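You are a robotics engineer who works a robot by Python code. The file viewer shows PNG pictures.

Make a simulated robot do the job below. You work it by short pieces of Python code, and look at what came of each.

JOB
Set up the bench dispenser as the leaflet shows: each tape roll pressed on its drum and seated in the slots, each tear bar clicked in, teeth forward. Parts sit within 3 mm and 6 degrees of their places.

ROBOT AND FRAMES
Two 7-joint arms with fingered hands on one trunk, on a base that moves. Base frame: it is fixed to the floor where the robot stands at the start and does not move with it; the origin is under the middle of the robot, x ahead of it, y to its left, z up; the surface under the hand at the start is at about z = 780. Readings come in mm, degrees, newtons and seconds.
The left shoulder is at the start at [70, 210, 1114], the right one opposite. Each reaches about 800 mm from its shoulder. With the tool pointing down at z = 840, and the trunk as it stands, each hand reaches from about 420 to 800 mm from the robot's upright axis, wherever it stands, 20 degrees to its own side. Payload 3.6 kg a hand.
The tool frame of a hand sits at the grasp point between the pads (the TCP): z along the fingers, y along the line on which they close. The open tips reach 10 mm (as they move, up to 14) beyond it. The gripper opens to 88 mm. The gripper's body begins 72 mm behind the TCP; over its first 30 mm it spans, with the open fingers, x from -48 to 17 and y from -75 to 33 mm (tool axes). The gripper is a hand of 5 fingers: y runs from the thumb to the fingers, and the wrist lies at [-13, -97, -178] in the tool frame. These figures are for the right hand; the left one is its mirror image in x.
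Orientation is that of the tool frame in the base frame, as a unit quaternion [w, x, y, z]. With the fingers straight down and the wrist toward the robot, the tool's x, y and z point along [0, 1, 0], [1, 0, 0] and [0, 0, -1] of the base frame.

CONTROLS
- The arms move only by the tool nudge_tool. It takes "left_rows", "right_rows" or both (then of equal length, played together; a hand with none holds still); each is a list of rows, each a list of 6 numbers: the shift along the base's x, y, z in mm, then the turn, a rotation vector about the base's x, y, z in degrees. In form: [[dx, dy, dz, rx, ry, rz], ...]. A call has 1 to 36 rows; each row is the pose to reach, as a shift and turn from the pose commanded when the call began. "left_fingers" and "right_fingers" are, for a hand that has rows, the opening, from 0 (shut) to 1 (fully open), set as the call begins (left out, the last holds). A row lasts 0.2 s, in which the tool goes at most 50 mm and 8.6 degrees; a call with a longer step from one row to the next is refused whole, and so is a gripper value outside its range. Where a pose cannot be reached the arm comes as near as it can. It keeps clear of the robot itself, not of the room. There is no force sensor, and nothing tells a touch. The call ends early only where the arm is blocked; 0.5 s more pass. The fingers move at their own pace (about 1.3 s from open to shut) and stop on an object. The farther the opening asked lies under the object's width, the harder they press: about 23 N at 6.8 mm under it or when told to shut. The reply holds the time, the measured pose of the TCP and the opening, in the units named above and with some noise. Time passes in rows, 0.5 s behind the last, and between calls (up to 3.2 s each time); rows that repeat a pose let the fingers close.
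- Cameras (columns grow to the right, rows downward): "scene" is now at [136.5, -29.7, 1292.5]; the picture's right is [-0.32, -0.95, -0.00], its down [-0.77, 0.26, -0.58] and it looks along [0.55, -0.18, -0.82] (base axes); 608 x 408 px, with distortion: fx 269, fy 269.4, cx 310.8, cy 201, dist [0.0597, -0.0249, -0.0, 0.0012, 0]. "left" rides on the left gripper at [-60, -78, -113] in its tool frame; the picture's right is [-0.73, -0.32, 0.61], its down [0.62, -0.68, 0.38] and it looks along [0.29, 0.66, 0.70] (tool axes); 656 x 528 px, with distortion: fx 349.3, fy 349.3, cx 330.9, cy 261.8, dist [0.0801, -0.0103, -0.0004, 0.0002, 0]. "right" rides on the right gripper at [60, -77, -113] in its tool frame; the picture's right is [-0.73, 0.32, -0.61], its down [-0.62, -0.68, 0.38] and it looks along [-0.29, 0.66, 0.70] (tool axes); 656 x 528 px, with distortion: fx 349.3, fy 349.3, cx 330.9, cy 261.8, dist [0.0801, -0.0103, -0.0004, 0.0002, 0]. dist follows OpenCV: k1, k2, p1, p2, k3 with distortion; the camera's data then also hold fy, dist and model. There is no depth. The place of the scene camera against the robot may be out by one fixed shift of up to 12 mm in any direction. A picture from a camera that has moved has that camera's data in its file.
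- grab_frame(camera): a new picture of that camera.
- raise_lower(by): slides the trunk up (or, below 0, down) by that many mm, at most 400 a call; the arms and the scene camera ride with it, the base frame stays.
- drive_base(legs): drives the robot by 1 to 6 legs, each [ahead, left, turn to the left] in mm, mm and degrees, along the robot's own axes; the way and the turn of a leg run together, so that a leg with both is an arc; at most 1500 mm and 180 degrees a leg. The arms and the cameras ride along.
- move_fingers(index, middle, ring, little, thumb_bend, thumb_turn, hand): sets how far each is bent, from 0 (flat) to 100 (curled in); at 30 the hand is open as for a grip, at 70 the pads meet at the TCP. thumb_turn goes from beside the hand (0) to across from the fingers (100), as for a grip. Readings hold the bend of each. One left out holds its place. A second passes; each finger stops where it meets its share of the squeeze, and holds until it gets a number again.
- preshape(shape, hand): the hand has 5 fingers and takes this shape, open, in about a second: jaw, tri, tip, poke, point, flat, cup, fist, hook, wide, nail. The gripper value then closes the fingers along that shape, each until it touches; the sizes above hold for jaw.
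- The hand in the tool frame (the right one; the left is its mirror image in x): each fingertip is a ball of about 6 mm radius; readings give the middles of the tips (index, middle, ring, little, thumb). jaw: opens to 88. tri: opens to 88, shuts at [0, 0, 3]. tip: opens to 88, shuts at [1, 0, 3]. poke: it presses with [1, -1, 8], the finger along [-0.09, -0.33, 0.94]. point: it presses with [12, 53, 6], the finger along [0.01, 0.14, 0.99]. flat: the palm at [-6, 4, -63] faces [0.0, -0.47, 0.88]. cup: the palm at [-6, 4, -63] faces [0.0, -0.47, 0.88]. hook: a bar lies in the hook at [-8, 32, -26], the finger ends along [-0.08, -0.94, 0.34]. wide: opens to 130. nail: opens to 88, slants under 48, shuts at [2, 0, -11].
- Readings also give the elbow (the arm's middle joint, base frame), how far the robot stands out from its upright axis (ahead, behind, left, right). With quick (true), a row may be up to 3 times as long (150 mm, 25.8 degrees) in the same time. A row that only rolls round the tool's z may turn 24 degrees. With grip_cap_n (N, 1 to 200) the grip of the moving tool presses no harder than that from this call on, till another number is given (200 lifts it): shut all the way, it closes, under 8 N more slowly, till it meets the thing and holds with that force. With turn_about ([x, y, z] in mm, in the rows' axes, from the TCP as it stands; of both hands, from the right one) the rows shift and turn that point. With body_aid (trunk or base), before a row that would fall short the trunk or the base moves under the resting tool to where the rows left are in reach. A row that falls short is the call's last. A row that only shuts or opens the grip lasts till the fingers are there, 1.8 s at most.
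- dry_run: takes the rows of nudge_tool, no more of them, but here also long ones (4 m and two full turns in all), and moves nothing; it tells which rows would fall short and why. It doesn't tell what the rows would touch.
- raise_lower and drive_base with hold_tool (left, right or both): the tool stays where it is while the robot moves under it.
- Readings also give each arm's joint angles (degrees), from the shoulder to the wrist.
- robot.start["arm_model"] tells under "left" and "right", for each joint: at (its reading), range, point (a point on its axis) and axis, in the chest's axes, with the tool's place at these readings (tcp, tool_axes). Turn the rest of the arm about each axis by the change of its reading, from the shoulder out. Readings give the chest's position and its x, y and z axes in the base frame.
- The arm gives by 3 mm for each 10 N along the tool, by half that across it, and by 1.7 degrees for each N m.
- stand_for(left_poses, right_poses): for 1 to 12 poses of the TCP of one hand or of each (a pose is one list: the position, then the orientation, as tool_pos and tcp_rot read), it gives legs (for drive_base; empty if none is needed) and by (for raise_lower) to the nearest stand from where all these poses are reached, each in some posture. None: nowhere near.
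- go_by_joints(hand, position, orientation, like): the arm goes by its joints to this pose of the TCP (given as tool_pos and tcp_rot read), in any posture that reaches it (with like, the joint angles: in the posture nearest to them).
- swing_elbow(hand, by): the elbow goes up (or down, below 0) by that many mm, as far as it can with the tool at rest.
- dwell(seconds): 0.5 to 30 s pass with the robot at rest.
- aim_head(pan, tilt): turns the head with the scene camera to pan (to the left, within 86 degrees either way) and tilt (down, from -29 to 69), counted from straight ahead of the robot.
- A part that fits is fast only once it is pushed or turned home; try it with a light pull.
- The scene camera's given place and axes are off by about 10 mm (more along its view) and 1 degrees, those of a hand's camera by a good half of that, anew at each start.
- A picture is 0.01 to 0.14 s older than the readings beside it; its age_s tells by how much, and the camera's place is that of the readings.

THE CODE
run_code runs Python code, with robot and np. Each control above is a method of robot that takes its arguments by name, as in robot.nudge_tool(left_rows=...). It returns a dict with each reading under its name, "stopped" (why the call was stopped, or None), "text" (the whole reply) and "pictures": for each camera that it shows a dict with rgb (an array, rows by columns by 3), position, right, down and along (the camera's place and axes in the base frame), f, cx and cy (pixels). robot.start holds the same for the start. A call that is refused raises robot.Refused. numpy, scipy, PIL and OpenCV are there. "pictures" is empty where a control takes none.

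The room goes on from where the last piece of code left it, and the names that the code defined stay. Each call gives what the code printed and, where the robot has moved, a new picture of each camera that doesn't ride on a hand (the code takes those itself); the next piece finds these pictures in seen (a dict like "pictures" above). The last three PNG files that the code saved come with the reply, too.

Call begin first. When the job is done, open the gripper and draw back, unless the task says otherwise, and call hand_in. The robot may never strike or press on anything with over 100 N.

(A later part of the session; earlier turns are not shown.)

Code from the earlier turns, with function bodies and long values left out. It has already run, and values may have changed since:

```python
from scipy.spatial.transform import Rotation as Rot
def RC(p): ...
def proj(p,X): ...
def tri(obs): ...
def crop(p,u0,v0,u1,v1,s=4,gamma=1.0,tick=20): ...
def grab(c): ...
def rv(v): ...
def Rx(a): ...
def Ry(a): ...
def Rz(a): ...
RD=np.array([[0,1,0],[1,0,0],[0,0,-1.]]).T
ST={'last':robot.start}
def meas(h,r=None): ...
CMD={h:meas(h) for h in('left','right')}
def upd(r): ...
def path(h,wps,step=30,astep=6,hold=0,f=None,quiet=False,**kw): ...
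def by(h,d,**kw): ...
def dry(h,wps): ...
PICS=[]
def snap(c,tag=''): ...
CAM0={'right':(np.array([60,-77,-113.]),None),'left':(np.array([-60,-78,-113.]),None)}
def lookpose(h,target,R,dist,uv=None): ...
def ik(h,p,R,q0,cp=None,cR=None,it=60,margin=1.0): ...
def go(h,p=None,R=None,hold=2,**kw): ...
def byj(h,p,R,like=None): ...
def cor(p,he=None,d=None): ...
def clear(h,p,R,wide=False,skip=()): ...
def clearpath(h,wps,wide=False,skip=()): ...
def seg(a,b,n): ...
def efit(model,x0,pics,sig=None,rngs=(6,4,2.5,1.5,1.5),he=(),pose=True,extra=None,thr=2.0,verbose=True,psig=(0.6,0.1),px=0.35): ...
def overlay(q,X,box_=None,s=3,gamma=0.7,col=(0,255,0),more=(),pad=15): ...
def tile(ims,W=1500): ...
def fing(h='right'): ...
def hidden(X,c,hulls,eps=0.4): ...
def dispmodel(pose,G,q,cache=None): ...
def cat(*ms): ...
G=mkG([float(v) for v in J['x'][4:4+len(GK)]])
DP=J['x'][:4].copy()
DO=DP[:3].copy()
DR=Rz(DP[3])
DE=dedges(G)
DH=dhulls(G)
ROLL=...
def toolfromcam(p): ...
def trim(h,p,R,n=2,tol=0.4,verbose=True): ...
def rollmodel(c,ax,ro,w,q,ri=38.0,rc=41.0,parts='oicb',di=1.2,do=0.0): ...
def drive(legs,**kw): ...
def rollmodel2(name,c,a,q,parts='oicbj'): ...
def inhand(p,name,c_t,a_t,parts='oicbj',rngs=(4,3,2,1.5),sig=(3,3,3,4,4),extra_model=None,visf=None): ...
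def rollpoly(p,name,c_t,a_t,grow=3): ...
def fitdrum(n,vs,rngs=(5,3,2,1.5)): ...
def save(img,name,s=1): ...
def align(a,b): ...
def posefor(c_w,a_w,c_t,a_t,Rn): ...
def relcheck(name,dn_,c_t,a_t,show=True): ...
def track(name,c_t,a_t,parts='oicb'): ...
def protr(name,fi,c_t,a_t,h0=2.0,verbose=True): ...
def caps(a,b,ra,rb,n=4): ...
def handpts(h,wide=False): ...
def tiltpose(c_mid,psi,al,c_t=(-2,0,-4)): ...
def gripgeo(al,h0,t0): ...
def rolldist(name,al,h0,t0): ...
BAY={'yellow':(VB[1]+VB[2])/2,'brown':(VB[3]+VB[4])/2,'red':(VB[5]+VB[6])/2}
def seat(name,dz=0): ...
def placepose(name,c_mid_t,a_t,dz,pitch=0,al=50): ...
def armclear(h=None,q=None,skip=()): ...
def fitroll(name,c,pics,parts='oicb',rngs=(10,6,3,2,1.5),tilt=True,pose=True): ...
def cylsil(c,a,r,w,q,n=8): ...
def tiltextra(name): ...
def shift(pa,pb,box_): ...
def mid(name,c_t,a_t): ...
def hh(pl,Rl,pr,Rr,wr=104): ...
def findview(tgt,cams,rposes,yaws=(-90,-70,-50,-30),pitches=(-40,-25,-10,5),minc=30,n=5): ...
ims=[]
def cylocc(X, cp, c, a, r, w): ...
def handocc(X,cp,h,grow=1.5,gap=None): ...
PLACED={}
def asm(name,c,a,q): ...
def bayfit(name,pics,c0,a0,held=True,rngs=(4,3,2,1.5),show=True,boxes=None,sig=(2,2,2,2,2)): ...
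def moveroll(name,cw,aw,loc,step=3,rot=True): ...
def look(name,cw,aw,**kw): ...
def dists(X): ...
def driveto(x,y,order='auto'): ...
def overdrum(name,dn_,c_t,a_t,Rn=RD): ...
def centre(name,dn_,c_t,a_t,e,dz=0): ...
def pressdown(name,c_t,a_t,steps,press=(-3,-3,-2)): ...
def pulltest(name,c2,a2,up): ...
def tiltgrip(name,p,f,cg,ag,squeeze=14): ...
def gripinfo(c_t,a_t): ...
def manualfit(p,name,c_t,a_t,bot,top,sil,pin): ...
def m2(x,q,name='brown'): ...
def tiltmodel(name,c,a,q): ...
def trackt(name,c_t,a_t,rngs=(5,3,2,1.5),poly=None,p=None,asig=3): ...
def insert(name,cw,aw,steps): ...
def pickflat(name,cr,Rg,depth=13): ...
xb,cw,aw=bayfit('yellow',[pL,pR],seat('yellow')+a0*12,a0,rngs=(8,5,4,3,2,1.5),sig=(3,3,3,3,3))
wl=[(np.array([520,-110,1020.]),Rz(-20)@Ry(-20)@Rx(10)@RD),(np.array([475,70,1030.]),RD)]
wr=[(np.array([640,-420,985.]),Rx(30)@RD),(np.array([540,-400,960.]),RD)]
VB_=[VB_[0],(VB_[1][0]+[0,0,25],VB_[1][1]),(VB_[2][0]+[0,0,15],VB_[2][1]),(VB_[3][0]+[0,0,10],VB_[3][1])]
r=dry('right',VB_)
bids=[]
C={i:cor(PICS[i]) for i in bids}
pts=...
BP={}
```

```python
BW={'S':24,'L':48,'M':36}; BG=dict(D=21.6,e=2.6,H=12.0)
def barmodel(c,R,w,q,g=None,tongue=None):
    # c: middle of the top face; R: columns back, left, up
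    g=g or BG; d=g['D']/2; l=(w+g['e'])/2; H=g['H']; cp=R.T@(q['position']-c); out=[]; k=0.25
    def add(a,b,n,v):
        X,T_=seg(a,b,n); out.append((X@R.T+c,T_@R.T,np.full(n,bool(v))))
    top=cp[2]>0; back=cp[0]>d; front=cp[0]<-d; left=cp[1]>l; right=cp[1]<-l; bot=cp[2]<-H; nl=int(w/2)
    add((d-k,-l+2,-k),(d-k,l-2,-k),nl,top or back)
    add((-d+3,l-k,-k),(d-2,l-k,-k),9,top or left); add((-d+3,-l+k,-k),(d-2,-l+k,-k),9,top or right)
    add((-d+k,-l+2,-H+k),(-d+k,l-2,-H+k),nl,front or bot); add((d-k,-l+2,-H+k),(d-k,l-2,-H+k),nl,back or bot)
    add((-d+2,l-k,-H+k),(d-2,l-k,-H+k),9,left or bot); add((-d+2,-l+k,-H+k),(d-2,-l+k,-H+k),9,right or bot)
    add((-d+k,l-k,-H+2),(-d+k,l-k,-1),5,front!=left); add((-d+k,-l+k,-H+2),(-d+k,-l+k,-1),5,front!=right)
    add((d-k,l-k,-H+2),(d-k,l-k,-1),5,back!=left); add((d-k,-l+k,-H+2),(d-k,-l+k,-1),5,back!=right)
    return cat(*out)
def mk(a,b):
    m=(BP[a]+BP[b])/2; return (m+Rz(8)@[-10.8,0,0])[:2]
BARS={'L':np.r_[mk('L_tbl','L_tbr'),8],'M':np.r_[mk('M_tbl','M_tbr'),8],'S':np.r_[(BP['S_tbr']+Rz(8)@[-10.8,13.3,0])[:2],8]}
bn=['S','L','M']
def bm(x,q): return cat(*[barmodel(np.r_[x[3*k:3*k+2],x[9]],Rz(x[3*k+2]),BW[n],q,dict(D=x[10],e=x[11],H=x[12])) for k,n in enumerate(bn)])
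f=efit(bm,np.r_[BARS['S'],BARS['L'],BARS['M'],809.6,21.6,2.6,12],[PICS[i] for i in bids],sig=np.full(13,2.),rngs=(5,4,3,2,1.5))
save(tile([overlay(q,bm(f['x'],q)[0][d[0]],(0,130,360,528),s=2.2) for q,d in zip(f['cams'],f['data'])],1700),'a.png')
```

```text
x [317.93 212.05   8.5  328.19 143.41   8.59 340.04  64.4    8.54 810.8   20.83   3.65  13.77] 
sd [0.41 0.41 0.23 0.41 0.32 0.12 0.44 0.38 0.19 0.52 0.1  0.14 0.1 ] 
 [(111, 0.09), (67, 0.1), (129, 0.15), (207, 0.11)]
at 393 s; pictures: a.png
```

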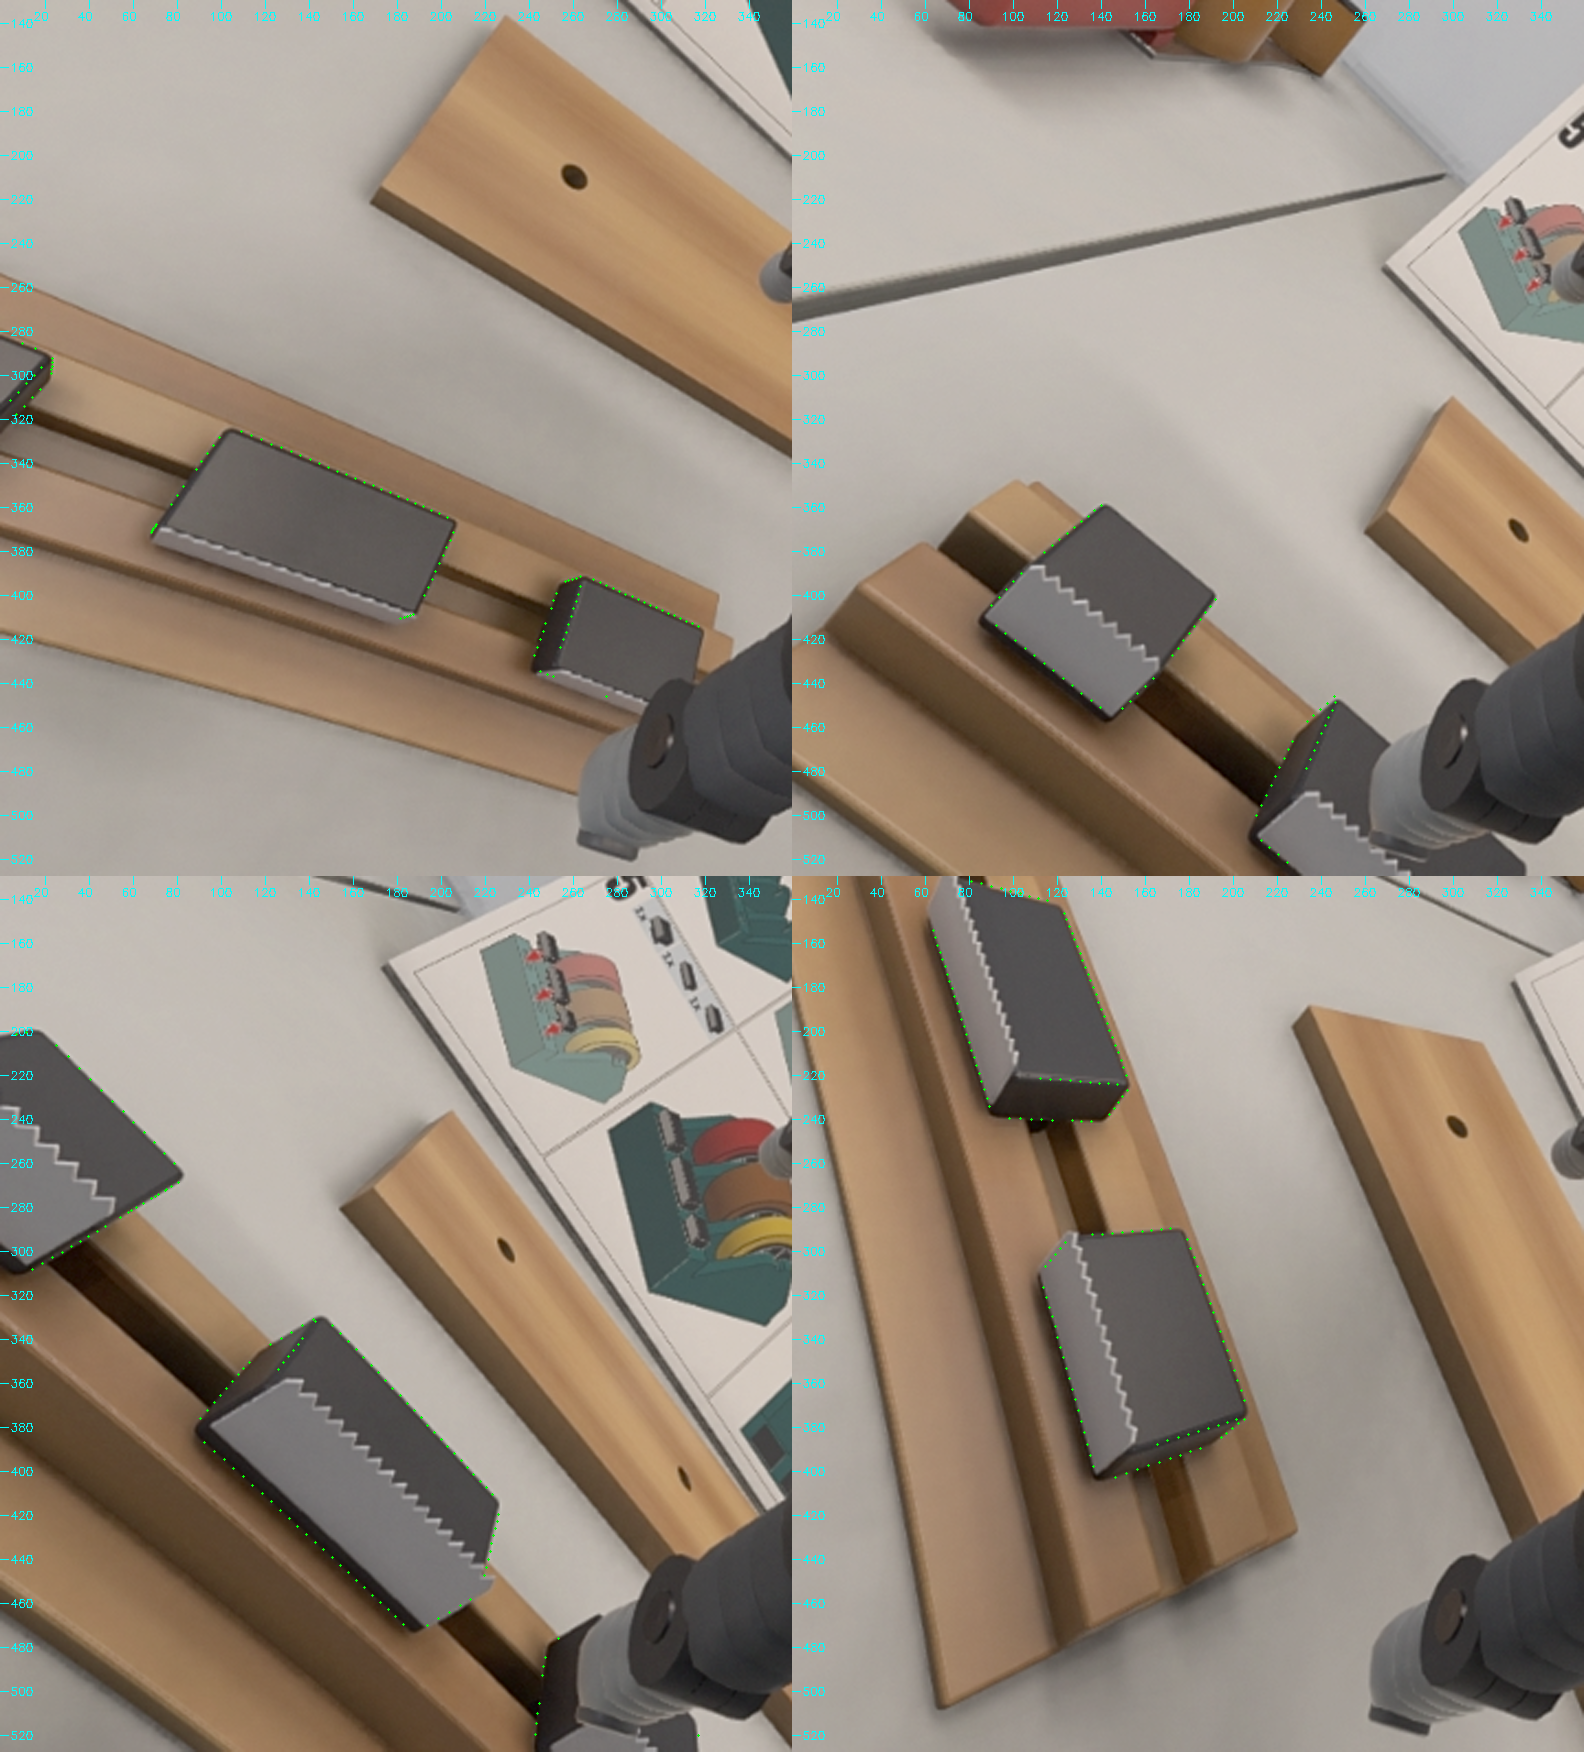

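```python
for k,n in enumerate(bn): BARS[n]=f['x'][3*k:3*k+3].copy()
ZB=f['x'][9]; BG=dict(D=f['x'][10],e=f['x'][11],H=f['x'][12])
Rb=Rz(8.55)@RD
w=[(CMD['right'][0]+[0,0,30],CMD['right'][1]),(np.array([*BARS['M'][:2],880]),Rb)]
print(clearpath('right',w)); r=dry('right',w+[(np.array([*BARS['M'][:2],808]),Rb)]); assert 'every row' in r['text']
path('right',w,hold=1)
upd(robot.preshape(shape='tri',hand='right')); fing(); ims=[]
for fv in(0.5,0.35,0.24,0.15):
    go('right',f=fv,hold=3,quiet=True); fing()
    if fv in(0.5,0.24): ims.append(crop(grab('right'),100,150,656,528,1.5,0.7))
save(tile(ims,1800),'a.png')
```

```text
('rack', (38.8, 28), 0)
right hand would fall short: row 2, 3 (row 2: joint 6, 7 at its end (1 is at the shoulder); short by 17.0 mm and 13.0 degrees; another posture of the arm reaches the last pose; with body_aid the robot looks for a place from which the rows are in reach)
right fingertips at the last pose, as now bent (base frame): [[388.0, 77.0, 806.0], [390.0, 63.0, 805.0], [392.0, 50.0, 808.0], [393.0, 36.0, 825.0], [290.0, 58.0, 807.0]]
Traceback (most recent call last):
  File "code98", line 6, in <module>
    print(clearpath('right',w)); r=dry('right',w+[(np.array([*BARS['M'][:2],808]),Rb)]); assert 'every row' in r['text']
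                                                                                                ^^^^^^^^^^^^^^^^^^^^^^^^
AssertionError
at 395 s; pictures: scene
```

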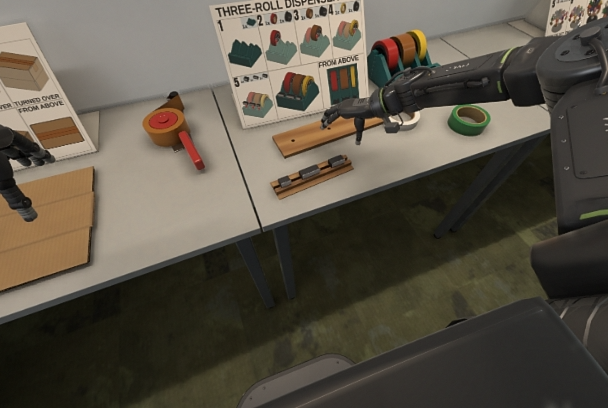

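```python
r=dry('right',[(CMD['right'][0]+[-30,0,120],CMD['right'][1])]); assert 'every row' in r['text']
by('right',[-30,0,120],step=30)
q,e=ik('right',[340,60,970],Rb,[96,50,-105,100,60,-55,55]); print(q,e)
byj('right',[340,60,970],Rb,q)
go('right',[*BARS['M'][:2],880],Rb)
upd(robot.preshape(shape='tri',hand='right')); fing(); ims=[]
for fv in(0.5,0.35,0.24,0.15):
    go('right',f=fv,hold=3,quiet=True); fing()
    if fv in(0.5,0.24): ims.append(crop(grab('right'),100,150,656,528,1.5,0.7))
save(tile(ims,1800),'a.png')
```

```text
every row is in reach
right fingertips at the last pose, as now bent (base frame): [[384.0, 76.0, 980.0], [395.0, 68.0, 979.0], [405.0, 58.0, 982.0], [412.0, 45.0, 998.0], [325.0, -1.0, 955.0]]
t=399.5 right pos [357.   34.5 969.1] err [ 0.26 -0.82 -0.63] rot err [-0.01 -0.16 -0.03] gap 80.5 J [120.8, 56.8, -139.1, 85.0, -19.8, 33.5, 112.3] stop None
[ 102.36   59.52 -103.37  102.58   72.27  -55.98   40.96] 0.25098278175112415
t=402.2 right pos [339.5  60.4 970.1] err [-0.5  0.4  0.1] rot err [-0.15 -0.17  0.05] gap 80.5 J [101.3, 60.1, -100.6, 103.4, 72.0, -57.9, 40.6] stop None
t=403.8 right pos [337.9  66.3 880.7] err [-2.14  1.9   0.7 ] rot err [-0.15 -0.17  0.05] gap 80.5 J [90.3, 58.7, -102.9, 102.5, 60.2, -49.2, 47.6] stop None
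tri gap 80.4 bend [31.0, 30.0, 92.0, 92.0, 35.0, 98.0] tips [[6.9, 48.9, 2.5], [-7.1, 50.1, 3.3], [-20.6, -6.8, -42.0], [-30.5, -8.6, -45.7], [0.1, -49.0, 0.9]]
tri gap 43.9 bend [50.0, 50.0, 95.0, 96.0, 50.0, 100.0] tips [[7.4, 27.8, 3.8], [-7.3, 28.0, 3.1], [-20.3, -6.2, -45.8], [-29.6, -6.5, -51.3], [0.1, -29.7, 2.0]]
tri gap 31.1 bend [56.0, 56.0, 95.0, 96.0, 56.0, 100.0] tips [[6.3, 20.9, 3.8], [-6.8, 20.7, 3.3], [-20.5, -5.9, -47.8], [-31.8, -6.9, -51.4], [-0.3, -21.3, 1.7]]
tri gap 21.3 bend [60.0, 61.0, 95.0, 96.0, 60.0, 100.0] tips [[6.8, 16.2, 3.2], [-7.7, 15.2, 2.0], [-20.5, -5.9, -47.8], [-31.8, -6.9, -51.4], [-0.5, -17.2, 2.2]]
tri gap 14.0 bend [64.0, 64.0, 95.0, 96.0, 64.0, 100.0] tips [[7.7, 12.3, 2.6], [-8.1, 11.9, 3.2], [-21.0, -6.1, -46.4], [-29.4, -7.3, -52.0], [0.3, -14.1, 2.3]]
at 411 s; pictures: scene, a.png
```

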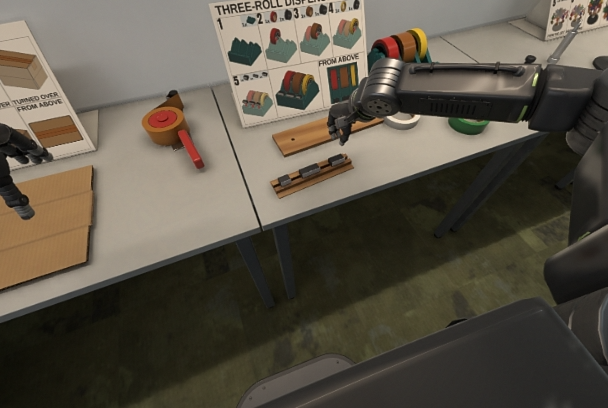

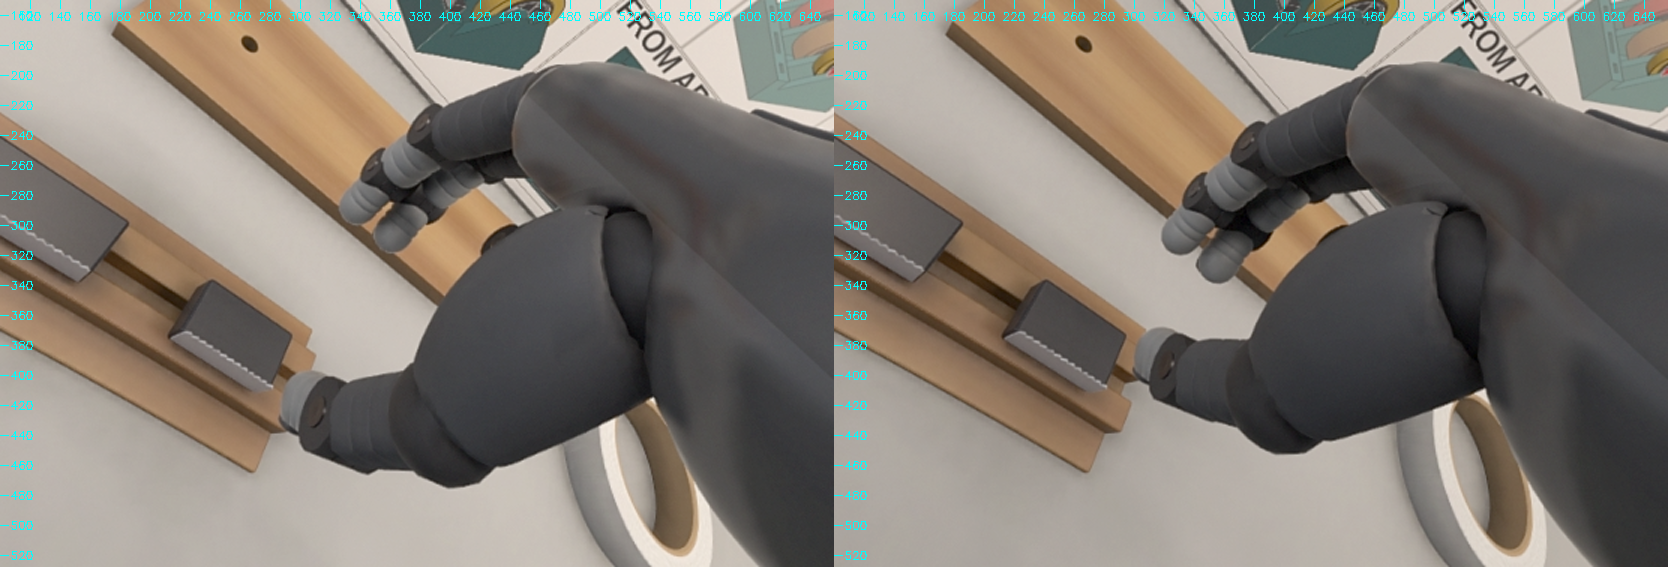

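```python
TRIPOLY=[np.array([(314,296),(335,258),(372,225),(455,188),(520,188),(656,228),(656,528),(545,528),(525,430),(420,478),(335,460),(282,425),(282,385),(305,360),(378,368),(400,328),(350,344),(335,326)])]
def barfit(n,p,c,R,rngs=(5,3,2,1.5),sig=(3,3,3,3,3,3),poly=None):
    p['poly']=poly or TRIPOLY
    f=efit(lambda x,q:barmodel(c+x[:3],rv(x[3:])@R,BW[n],q),np.zeros(6),[p],sig=np.array(sig,float),rngs=rngs,pose=False,verbose=False)
    c2=c+f['x'][:3]; R2=rv(f['x'][3:])@R; tp,tR=toolfromcam(p)
    print(n,'world',c2,'rot',np.degrees(Rot.from_matrix(R2).as_rotvec()),'in tool',tR.T@(c2-tp),'rel rot',np.degrees(Rot.from_matrix(R2.T@tR@RD.T).as_rotvec()),'sd',f['sd'],len(f['data'][0][0]))
    return c2,R2,f
WANT=np.array([0,-0.7,-2.7])
def approachbar(n):
    c=np.r_[BARS[n][:2],ZB]; R=Rz(BARS[n][2]); Rb=R@RD
    go('right',c-Rb@WANT+[0,0,28],Rb,f=0.45,step=15,quiet=True)
    p=snap('right','over bar'); c2,R2,f=barfit(n,p,c,R,sig=(3,3,1,.1,.1,2),rngs=(7,5,3,2,1.5))
    tp,tR=toolfromcam(p); d=c2-(tp+tR@WANT); print('move',d)
    by('right',d+[0,0,1],step=6,quiet=True)
    p=snap('right','at bar'); c2,R2,f2=barfit(n,p,c2,R2,sig=(2,2,2,.1,.1,1))
    save(tile([overlay(q['cams'][0],q['model'](q['x'],q['cams'][0])[0][q['data'][0][0]],(200,240,420,460),s=3.5) for q in(f,f2)],1700),'a.png')
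    return c2,R2
cb,Rbar=approachbar('M'); fing()
```

```text
M world [340.7   63.84 811.02] rot [ 0.02 -0.    8.62] in tool [-0.73 -0.01 25.37] rel rot [-0.09  0.07  0.03] sd [0.31 0.14 0.53 0.1  0.1  0.35] 50
move [  0.77  -0.66 -28.07]
M world [340.84  63.34 810.34] rot [ 0.04 -0.    8.46] in tool [-1.08  0.16 -1.  ] rel rot [-0.1  -0.06  0.12] sd [0.28 0.14 0.4  0.1  0.1  0.36] 37
tri gap 39.1 bend [52.0, 52.0, 95.0, 96.0, 52.0, 100.0] tips [[6.9, 26.1, 3.7], [-6.8, 24.4, 3.2], [-21.0, -6.1, -46.4], [-29.4, -7.3, -52.0], [0.5, -26.1, 2.6]]
at 414 s; pictures: scene, a.png
```

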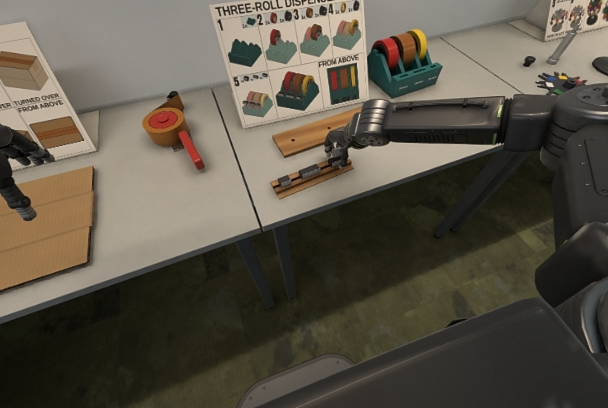

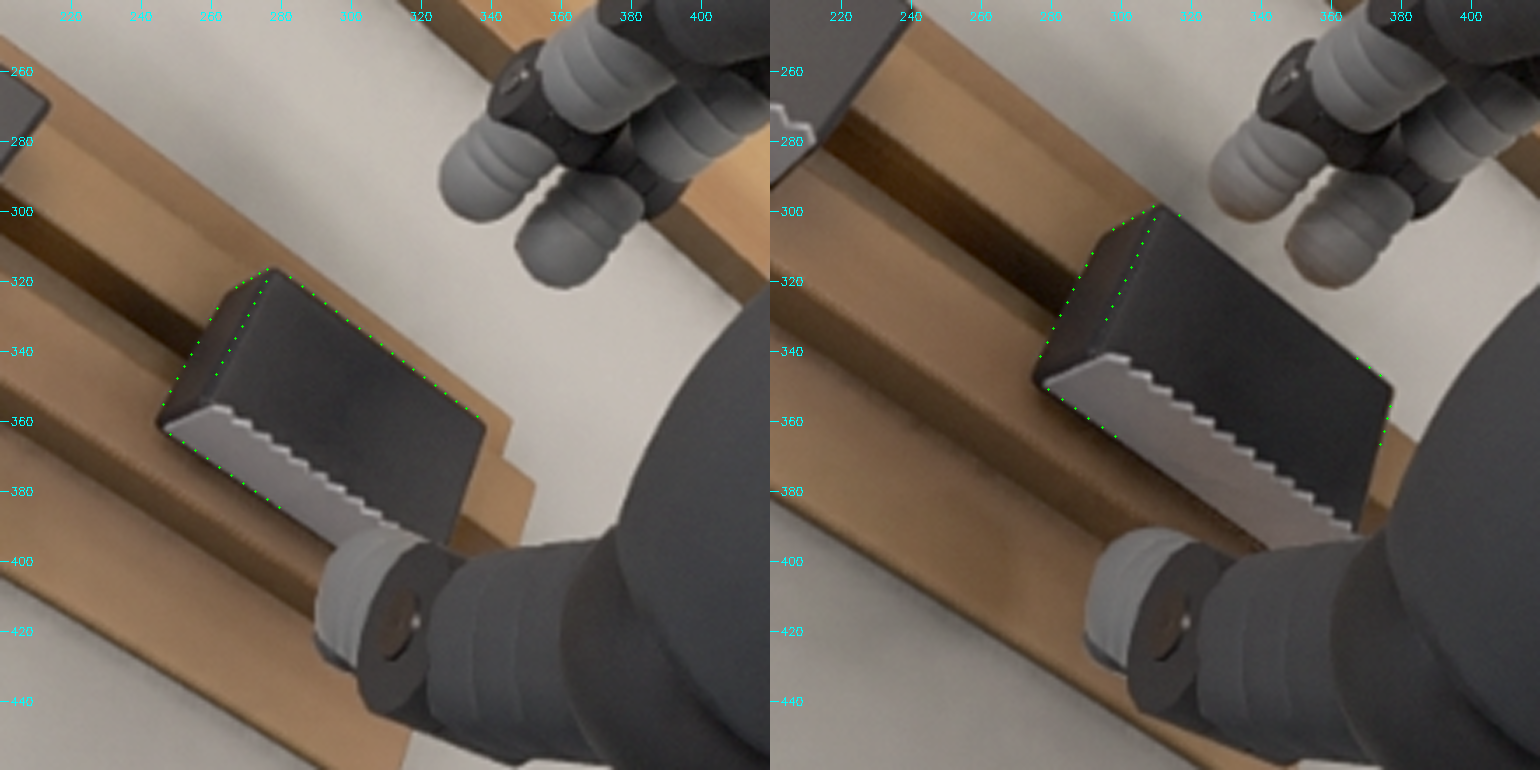

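```python
GRIPPOLY=[np.array([(316,305),(335,268),(372,228),(455,188),(520,188),(656,228),(656,528),(545,528),(525,430),(420,460),(345,440),(297,405),(297,378),(312,364),(378,368),(400,328),(352,342),(338,328)])]
def gripbar(n,cb,Rbar):
    tp,tR=toolfromcam(PICS[-1]); d=cb-(tp+tR@WANT); by('right',d*[0.6,0.6,0.9],step=1,quiet=True)
    go('right',f=0.0,hold=6,quiet=True,grip_cap_n=18); fing()
    p=snap('right','bar held'); c2,R2,f=barfit(n,p,cb,Rbar,poly=GRIPPOLY,sig=(2,2,2,2,2,2))
    by('right',[0,0,16],step=3,quiet=True); by('right',[0,0,70],step=15,quiet=True); fing()
    tp,tR=toolfromcam(p); ct=tR.T@(c2-tp); Rt=tR.T@R2
    p=snap('right','bar lifted'); tp,tR=toolfromcam(p); c2,R2,f2=barfit(n,p,tp+tR@ct,tR@Rt,poly=GRIPPOLY,sig=(2,2,2,3,3,3))
    save(tile([overlay(q['cams'][0],q['model'](q['x'],q['cams'][0])[0][q['data'][0][0]],(220,240,440,460),s=3.5,gamma=0.6) for q in(f,f2)],1700),'a.png')
    return tR.T@(c2-tp),tR.T@R2
bt,bR=gripbar('M',cb,Rbar)
```

```text
tri gap 15.6 bend [63.0, 63.0, 100.0, 100.0, 61.0, 100.0] tips [[7.5, 14.0, 2.7], [-8.5, 13.1, 3.5], [-20.8, -5.1, -53.6], [-31.0, -5.2, -58.9], [-1.1, -15.7, 2.6]]
M world [341.17  63.63 808.99] rot [ 1.51 -0.04  8.18] in tool [-0.17 -0.64 -2.34] rel rot [-1.55  0.22  0.43] sd [0.33 0.16 0.49 0.66 1.52 0.5 ] 35
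tri gap 15.5 bend [63.0, 63.0, 100.0, 100.0, 61.0, 100.0] tips [[7.0, 12.5, 3.4], [-8.5, 13.1, 3.5], [-21.2, -4.3, -55.6], [-30.3, -4.1, -58.6], [-1.1, -15.7, 2.6]]
M world [341.54  64.82 892.69] rot [-2.4  -0.63  8.85] in tool [-0.12 -0.51 -1.3 ] rel rot [ 2.27  0.45 -0.28] sd [0.36 0.19 0.52 0.58 2.13 0.6 ] 38
at 421 s; pictures: scene, a.png
```

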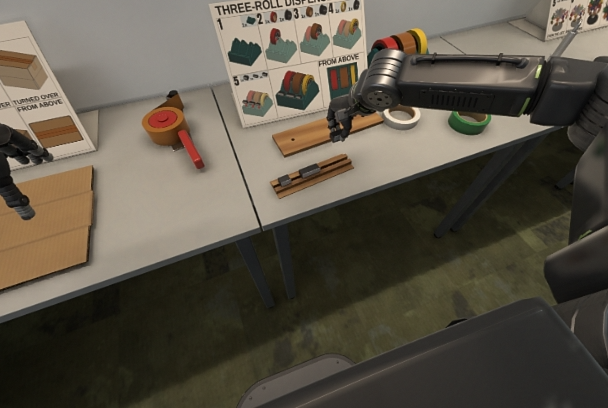

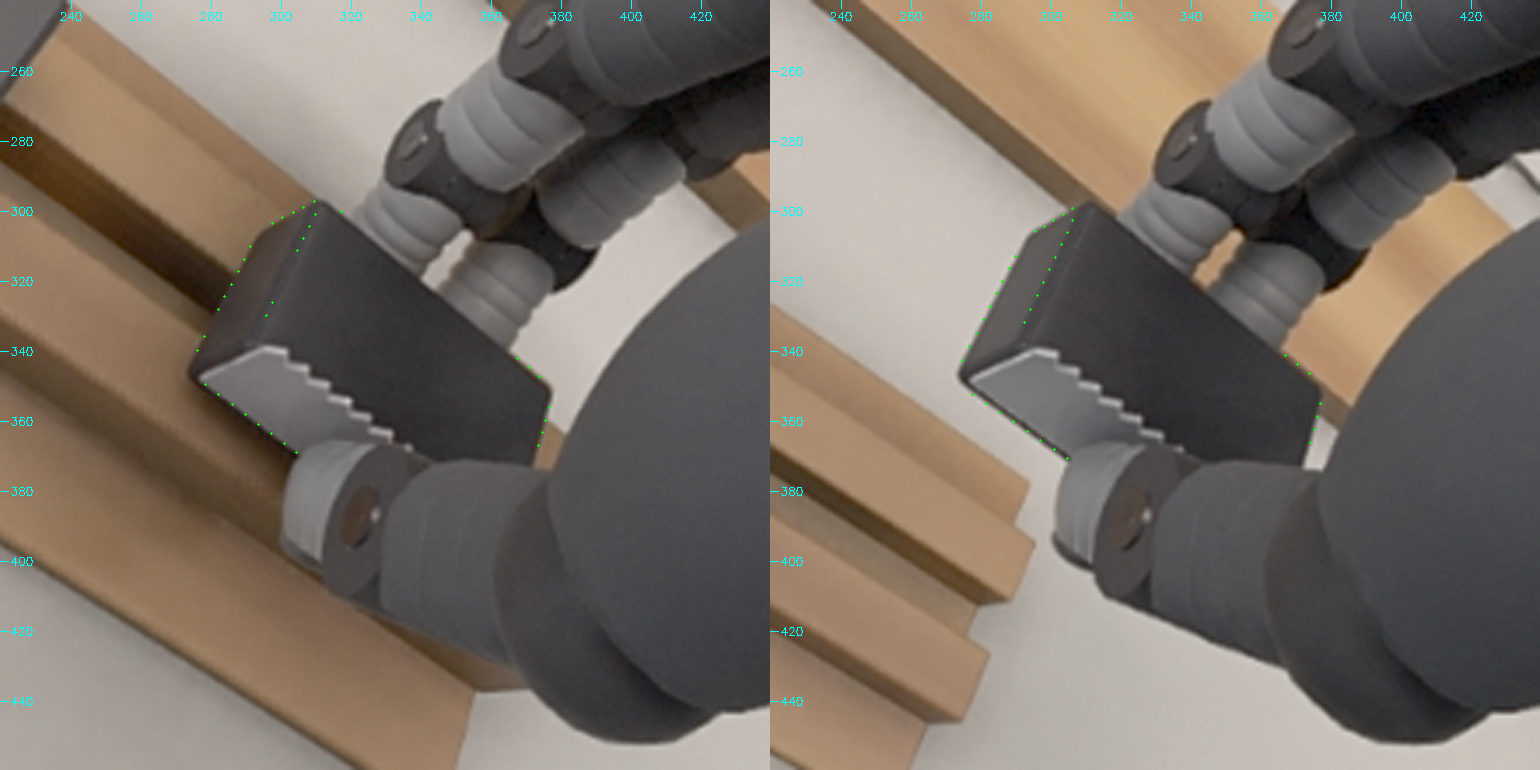

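```python
by('right',[0,0,35],step=20,quiet=True); driveto(-90,-110); print(CMD['right'][0],CMD['left'][0]); fing()
BB={'M':'red','L':'brown','S':'yellow'}; US=(G['su0']+G['su1'])/2
def bseat(n): return DO+DR@[US,BAY[BB[n]],G['Hb']+BG['H']]
Rd=DR@RD; print(bseat('M'))
rp=[(bseat('M')+[0,0,dz],Rd) for dz in(-3,25)]
def hh(pl,Rl,pr,Rr,wr=30):
    A,ra=handpts('left'); B,rb=handpts('right',wr); A=A@Rl.T+pl; B=B@Rr.T+pr
    return float((np.linalg.norm(A[:,None]-B[None],axis=2)-ra[:,None]-rb[None]).min())
cams=[(x,y,z) for x in(370,410,450) for y in(-180,-130,-90) for z in(880,915)]
o=findview(bseat('M')-[0,0,5],cams,rp,yaws=(-55,-40,-25,-10),pitches=(-55,-40),minc=22,n=12)
```

```text
base [-233.3  326.9   -0.7] -> [-87.  -96.8  -0.4] None
[ 487.65 -353.68  924.52] [ 374.02  141.11 1032.26]
tri gap 15.5 bend [63.0, 64.0, 100.0, 100.0, 61.0, 100.0] tips [[7.0, 12.5, 3.4], [-8.5, 13.1, 3.5], [-21.2, -4.3, -55.6], [-30.3, -4.1, -58.6], [0.7, -16.5, 1.9]]
[ 574.12 -259.73  859.53]
184 27 (410, -180, 880) (-25, -40, 20) [ 555.15 -141.03  863.18] (496, 113) [  87.    6. -124.   83.   -2.  -67.  107.]
192 34 (410, -180, 915) (-10, -40, 0) [ 551.56 -142.89  876.87] (555, 184) [  87.   10. -119.   87.   -1.  -65.  117.]
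211 50 (410, -130, 880) (-40, -55, 20) [ 560.62 -130.2   893.54] (570, 189) [  79.   19. -115.   86.  -37.  -56.  118.]
211 36 (410, -130, 880) (-25, -55, 0) [ 561.18 -133.05  877.58] (558, 210) [  73.   21. -109.   83.  -41.  -51.  127.]
211 35 (410, -130, 880) (-40, -55, 0) [ 555.24 -172.07  877.58] (467, 275) [ 61.  20. -89.  76. -65. -25. 132.]
211 28 (410, -130, 880) (-10, -55, -20) [ 560.65 -138.06  869.56] (556, 246) [  67.   21. -103.   80.  -48.  -47.  138.]
211 25 (410, -130, 880) (-40, -40, 20) [ 560.29 -129.92  863.18] (477, 126) [  82.   18. -116.   85.  -18.  -48.  104.]
218 42 (410, -130, 915) (-40, -40, 20) [ 560.29 -129.92  898.18] (533, 163) [  87.   19. -116.   89.  -13.  -48.  101.]
218 39 (410, -130, 915) (-25, -55, -20) [ 553.43 -176.78  904.56] (485, 348) [ 57.  21. -79.  78. -65. -19. 136.]
218 38 (410, -130, 915) (-40, -40, 0) [ 551.15 -168.64  876.87] (442, 246) [ 74.  21. -99.  81. -20. -23. 102.]
218 28 (410, -130, 915) (-25, -40, 0) [ 556.34 -130.79  876.87] (527, 183) [  81.   21. -111.   88.  -14.  -44.  111.]
218 23 (410, -130, 915) (-25, -40, -20) [ 546.36 -173.48  866.15] (435, 262) [ 65.  22. -90.  79. -26. -19. 114.]
at 426 s; pictures: scene
```

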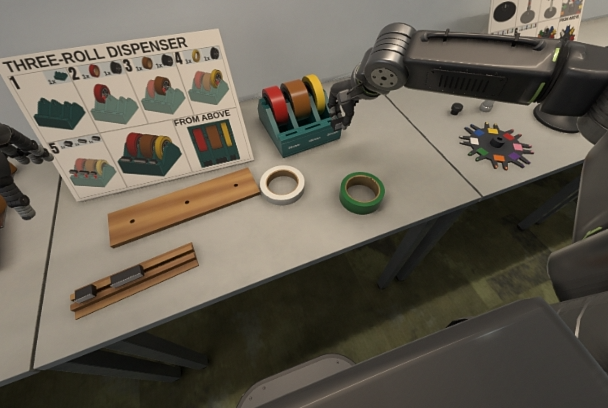

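```python
Rl=Rz(-37)@Ry(-53)@Rx(18)@RD; pl=np.array([412,-145,885.])-Rl@CAM0['left'][0]
def leftin(pl,Rl):
    wl=[(pl+[-70,130,100],Rz(-20)@Ry(-25)@Rx(10)@RD),(pl+[-15,20,50],Rl),(pl,Rl)]
    print(clearpath('left',wl),hh(pl,Rl,*CMD['right'])); r=dry('left',wl); assert 'every row' in r['text']
    path('left',wl[:2],hold=0,step=40,astep=8,quiet=True); a=armclear('left'); print(a); assert a[1]>60
    path('left',wl[2:],hold=2,step=20); print(armclear('left'))
def barpose(n,bt,bR,dz):
    R=DR@bR.T; return bseat(n)+[0,0,dz]-R@bt,R
pr_,Rr_=barpose('M',bt,Rb.T@Rz(8.55),24)
wr=[(pr_+[-20,0,35],Rr_),(pr_,Rr_)]; print(clearpath('right',wr,22)); r=dry('right',wr+[(pr_-[0,0,30],Rr_)]); assert 'every row' in r['text']
path('right',wr,hold=1,step=20); leftin(pl,Rl)
pL=snap('left','bar obs'); pR=snap('right','bar obs'); pR['poly']=GRIPPOLY; tp,tR=toolfromcam(pR); ims=[]
for p in(pL,pR):
    q=cor(p); m=dispmodel(DP,G,q,DE); m2=barmodel(tp+tR@bt,tR@Rb.T@Rz(8.55),36,q); uv=proj(q,bseat('M'))[0]
    ims.append(overlay(q,m[0][m[2]],(uv[0]-110,uv[1]-110,uv[0]+110,uv[1]+110),s=4,gamma=0.6,more=[(m2[0][m2[2]],(255,255,0))]))
save(tile(ims,1900),'a.png')
```

```text
('disp', (26.5, 7), 10)
every row is in reach
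right fingertips at the last pose, as now bent (base frame): [[586.0, -251.0, 851.0], [588.0, -266.0, 851.0], [573.0, -281.0, 909.0], [574.0, -291.0, 913.0], [558.0, -262.0, 852.0]]
t=428.1 right pos [ 573.5 -261.   883.8] err [-1.11 -1.45  1.57] rot err [-0.18  0.31  0.29] gap 15.3 J [89.7, 34.4, -100.8, 77.6, 65.5, -50.9, 46.7] stop None
('leaf', (45.7, 14), 26) 58.64094223142273
every row is in reach
left fingertips at the last pose, as now bent (base frame): [[585.0, -165.0, 930.0], [591.0, -153.0, 933.0], [594.0, -140.0, 937.0], [585.0, -124.0, 947.0], [538.0, -125.0, 852.0]]
('rack', 108)
t=431.9 left pos [ 561.5 -139.4  894.6] err [-1.51  2.22  2.1 ] rot err [-0.22  0.04  0.07] gap 88.0 J [83.2, 18.7, -114.9, 89.4, -28.5, -57.1, 113.4] stop None
('rack', 75)
at 432 s; pictures: scene, a.png
```

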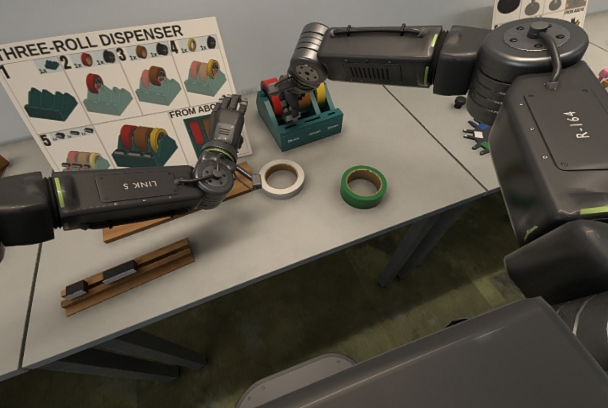

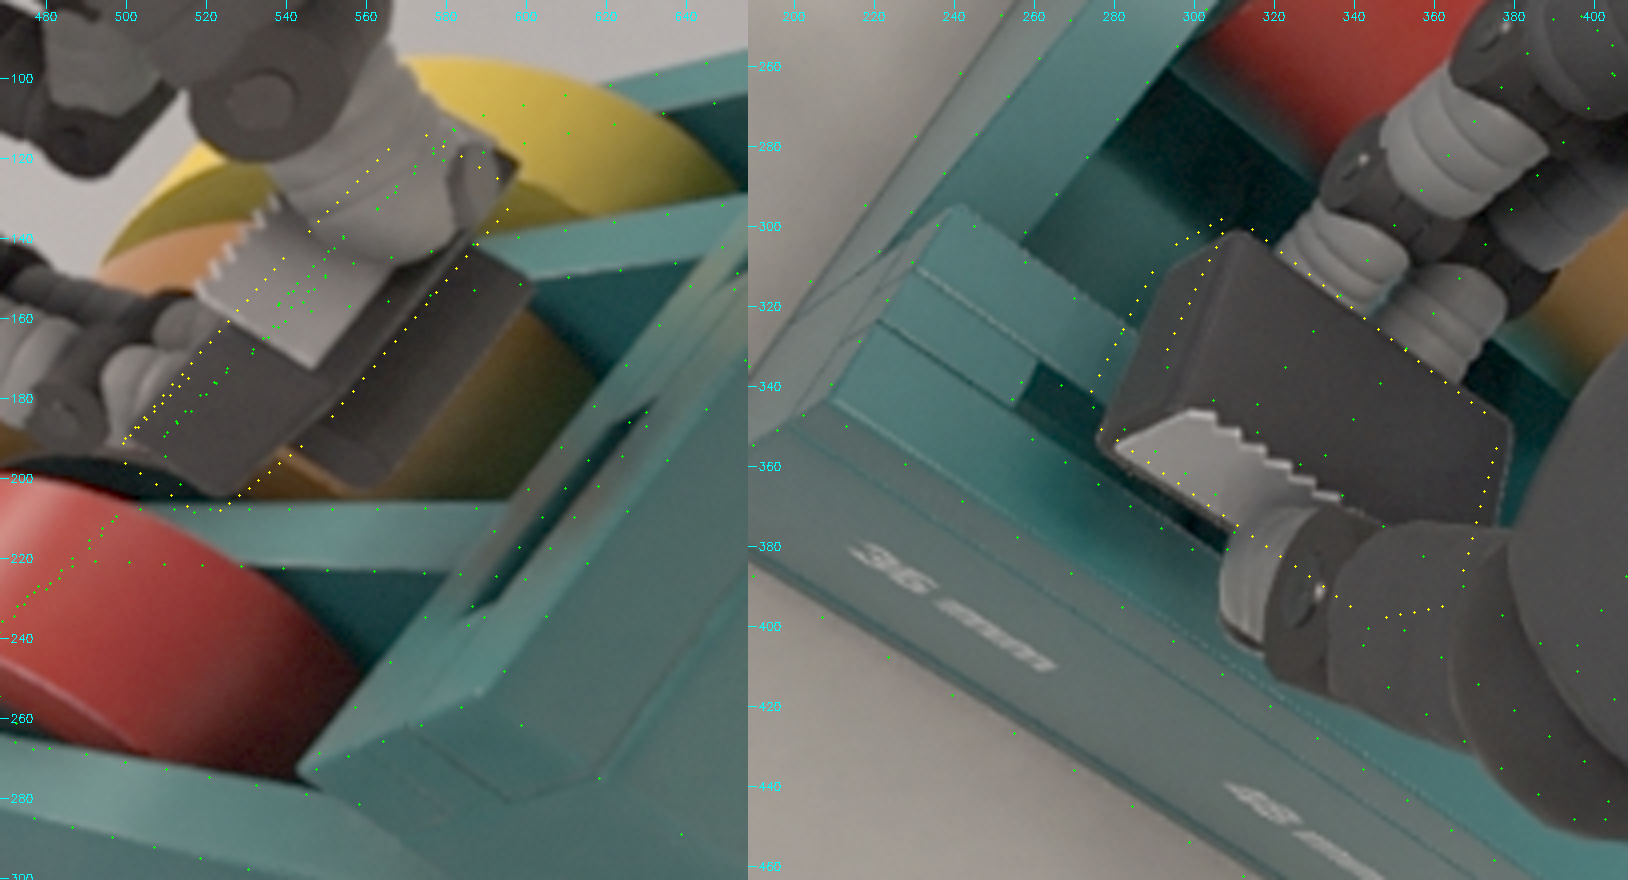

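```python
TG=dict(tt=6.0,te=-4.5,td=9.0,to=0.4,pe=0.8,pb=1.0)
def barfull(c,R,w,q,t=None):
    t=t or TG; g=BG; d=g['D']/2; l=(w+g['e'])/2; H=g['H']; cp=R.T@(q['position']-c); out=[]; k=0.3; db=d-0.8
    def add(a,b,n,v):
        X,T_=seg(a,b,n); out.append((X,T_,np.full(n,bool(v))))
    top=cp[2]>0; back=cp[0]>d; front=cp[0]<-d; left=cp[1]>l; right=cp[1]<-l; bot=cp[2]<-H; nl=int(w/2)
    add((d-k,-l+2,-k),(d-k,l-2,-k),nl,top!=back)
    add((-db+3,l-k,-k),(d-2,l-k,-k),9,top!=left); add((-db+3,-l+k,-k),(d-2,-l+k,-k),9,top!=right)
    add((-db+k,-l+2,-H+k),(-db+k,l-2,-H+k),nl,(front!=bot) and cp[2]<60); add((d-k,-l+2,-H+k),(d-k,l-2,-H+k),nl,back!=bot)
    add((-db+2,l-k,-H+k),(d-2,l-k,-H+k),9,left!=bot); add((-db+2,-l+k,-H+k),(d-2,-l+k,-H+k),9,right!=bot)
    add((d-k,l-k,-H+2),(d-k,l-k,-1),6,back!=left); add((d-k,-l+k,-H+2),(d-k,-l+k,-1),6,back!=right)
    lp=l-t['pe']; zb=-H+t['pb']
    add((-d,-lp+1,zb),(-d,lp-1,zb),nl,front); add((-d+0.4,lp,zb+1),(-d+0.4,lp,0),7,front); add((-d,-lp,zb+1),(-d,-lp,0),7,front)
    a,b=t['to']-t['tt']/2,t['to']+t['tt']/2; lt=(w+t['te'])/2; z0,z1=-H,-H-t['td']; n0=len(out)
    add((a+k,-lt+2,z1+k),(a+k,lt-2,z1+k),nl,front); add((a+1,lt-k,z1+k),(b-1,lt-k,z1+k),4,left); add((a+1,-lt+k,z1+k),(b-1,-lt+k,z1+k),4,right)
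    add((b,lt,z0-.5),(b,lt,z1+2),6,left); add((a,-lt,z0-.5),(a,-lt,z1+2),6,front and not right); add((a,lt,z0-.5),(a,lt,z1+2),6,front and not left)
    X,T_,v=cat(*out); i0=sum(len(o[0]) for o in out[:n0])
    v[i0:]&=~hidden(X[i0:],cp,[boxhull([-d,-l,-H],[d,l,0])],-0.5)
    return X@R.T+c,T_@R.T,v
def boxhull(lo,hi): return np.array([[-1,0,0,lo[0]],[0,-1,0,lo[1]],[0,0,-1,lo[2]],[1,0,0,-hi[0]],[0,1,0,-hi[1]],[0,0,1,-hi[2]]],float)
def tipsocc(X,cp):
    tp,tR=meas('right'); T=np.array(ST['last']['right_fingertips']); P=[]
    for i in(0,1): P+=caps(T[i],T[i]+[0,9,-16],7.5,8.5,4)+caps(T[i]+[0,9,-16],T[i]+[0,22,-38],8.5,9,4)
    P+=caps(T[4],T[4]+[0,-8,-20],8.5,10,4)+caps(T[4]+[0,-8,-20],[0,-22,-70],10,14,5)+caps([-25,5,-30],[-35,0,-45],14,14,2)
    C_=np.array([p for p,_ in P])@tR.T+tp; r=np.array([x for _,x in P]); D=cp-X; L=np.linalg.norm(D,axis=1); D=D/L[:,None]
    V=C_[None]-X[:,None]; t=np.clip((V*D[:,None]).sum(2),0,L[:,None]); return (np.linalg.norm(V-t[...,None]*D[:,None],axis=2)<r[None]).any(1)
BPLACED={}
def slotfit(n,pics,c0,R0,rngs=(4,3,2,1.5),free=(),show=True,sig=(2,2,2,2,2,2),psig=(1.0,0.15)):
    w=BW[n]; S=bseat(n); x0=np.r_[DR.T@(c0-S),np.degrees(Rot.from_matrix(DR.T@R0).as_rotvec()),[TG[k] for k in free]]; vis={}
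    def cR(x): return S+DR@x[:3],DR@rv(x[3:6])
    def bh(nn): l=(BW[nn]+BG['e'])/2; d=BG['D']/2; return [boxhull([-d,-l,-BG['H']],[d,l,2]),boxhull([-3,-l+4,-BG['H']-TG['td']],[3.5,l-4,-BG['H']])]
    def mod(x,q):
        c,R=cR(x); m=barfull(c,R,w,q,TG|dict(zip(free,x[6:]))); X,T_,v=cat(m,dispmodel(DP,G,q,DE)); key=(q['id'],tuple(np.round(x[:3]/1.5)))
        if key not in vis:
            k=len(m[0]); cp=q['position']; ok=np.ones(len(X),bool)
            ok[:k]&=~hidden((X[:k]-DO)@DR,DR.T@(cp-DO),DH[:1],-0.7); ok[k:]&=~hidden((X[k:]-c)@R,R.T@(cp-c),bh(n),-1.2)
            for nm,(c2,a2) in PLACED.items(): ok&=~cylocc(X,cp,c2+a2*2,a2,ROLL[nm]['ro']+2,ROLL[nm]['w']+4)
            for nm,(c2,R2) in BPLACED.items():
                if nm!=n: ok&=~hidden((X-c2)@R2,R2.T@(cp-c2),bh(nm)[:1],-1.5)
            ok&=~tipsocc(X,cp); ok[k:]&=(((X[k:]-DO)@DR)[:,2]>8)
            vis[key]=ok
        return X,T_,v&vis[key]
    f=efit(mod,x0,pics,sig=np.r_[sig,np.full(len(free),1.)],rngs=rngs,verbose=False,psig=psig)
    print(n,'rel to seat (back,left,up | roll,pitch,yaw)',f['x'],'sd',f['sd'],[len(d[0]) for d in f['data']])
    if show:
        ims=[]
        for q,d in zip(f['cams'],f['data']):
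            uv=proj(q,S+DR@(f['x'][:3]*[1,1,0.5])-[0,0,10])[0]; hw=100
            ims.append(overlay(q,mod(f['x'],q)[0][d[0]],(uv[0]-hw,uv[1]-hw,uv[0]+hw,uv[1]+hw),s=4,gamma=0.6))
        save(tile(ims,1900),'a.png')
    return f['x'],*cR(f['x'])
RHP=[np.array([(345,262),(372,228),(455,188),(520,188),(656,228),(656,528),(545,528),(525,430),(420,460),(345,440),(303,410),(303,385),(315,368),(378,370),(400,328),(375,300)])]
pR['poly']=RHP
xb,cb,Rbar=slotfit('M',[pL,pR],tp+tR@(bt+[-1,-1,0]),tR@Rb.T@Rz(8.55),rngs=(8,6,4,3,2,1.5),free=('tt','te','td','to','pe','pb'))
```

```text
M rel to seat (back,left,up | roll,pitch,yaw) [-1.59 -3.03 25.79 -0.89  0.54  3.06  6.65 -3.84  9.32 -0.04  2.14  0.44] sd [0.19 0.14 0.12 0.25 0.48 0.5  0.65 0.71 0.12 0.2  0.22 0.09] [210, 169]
at 432 s; pictures: a.png
```

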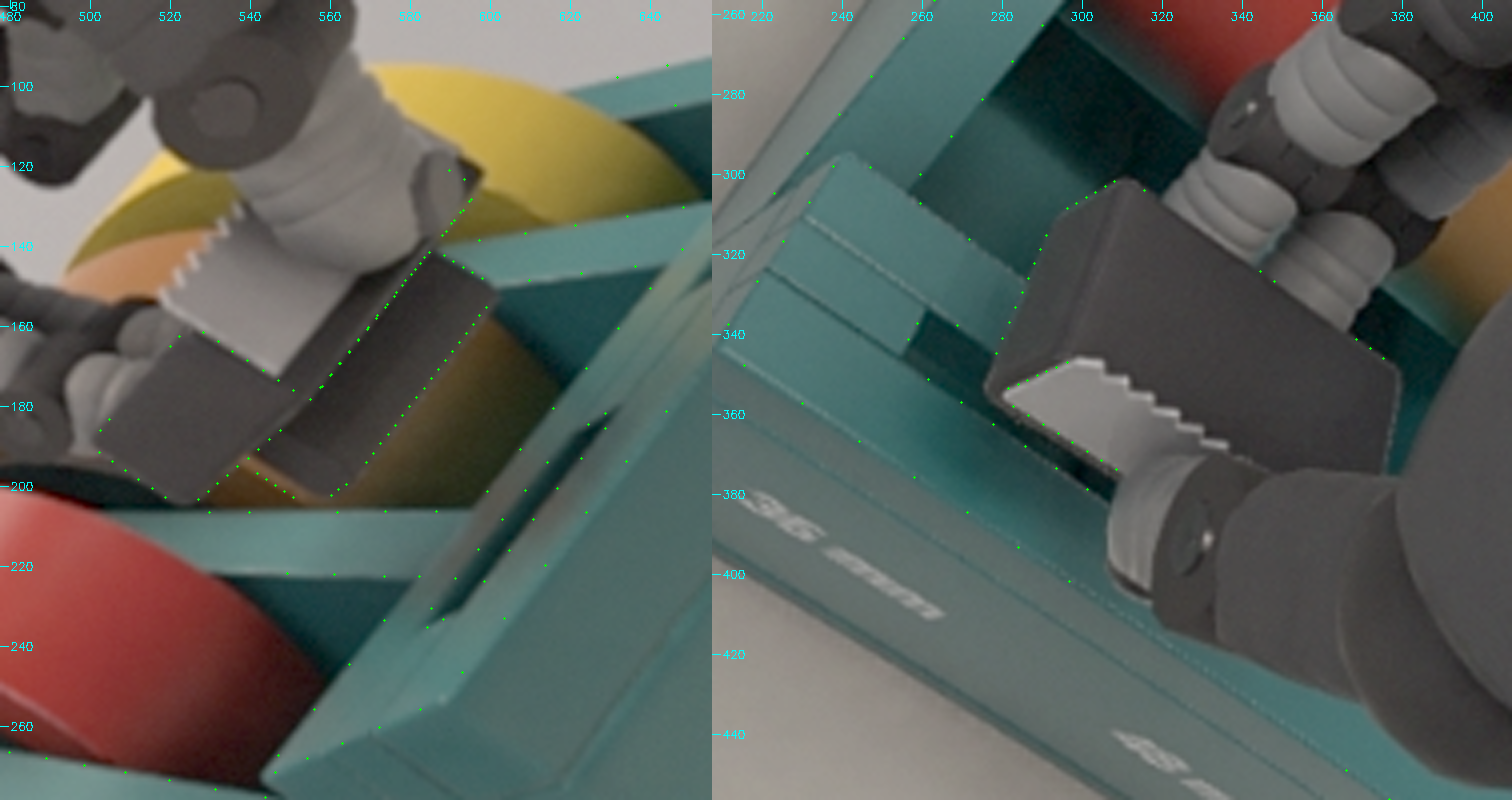

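```python
save(tile([crop(pL,490,100,650,250,s=6,gamma=0.55,tick=10),crop(pR,245,285,395,400,s=6,gamma=0.55,tick=10)],1900),'a.png')
```

```text
at 432 s; pictures: a.png
```

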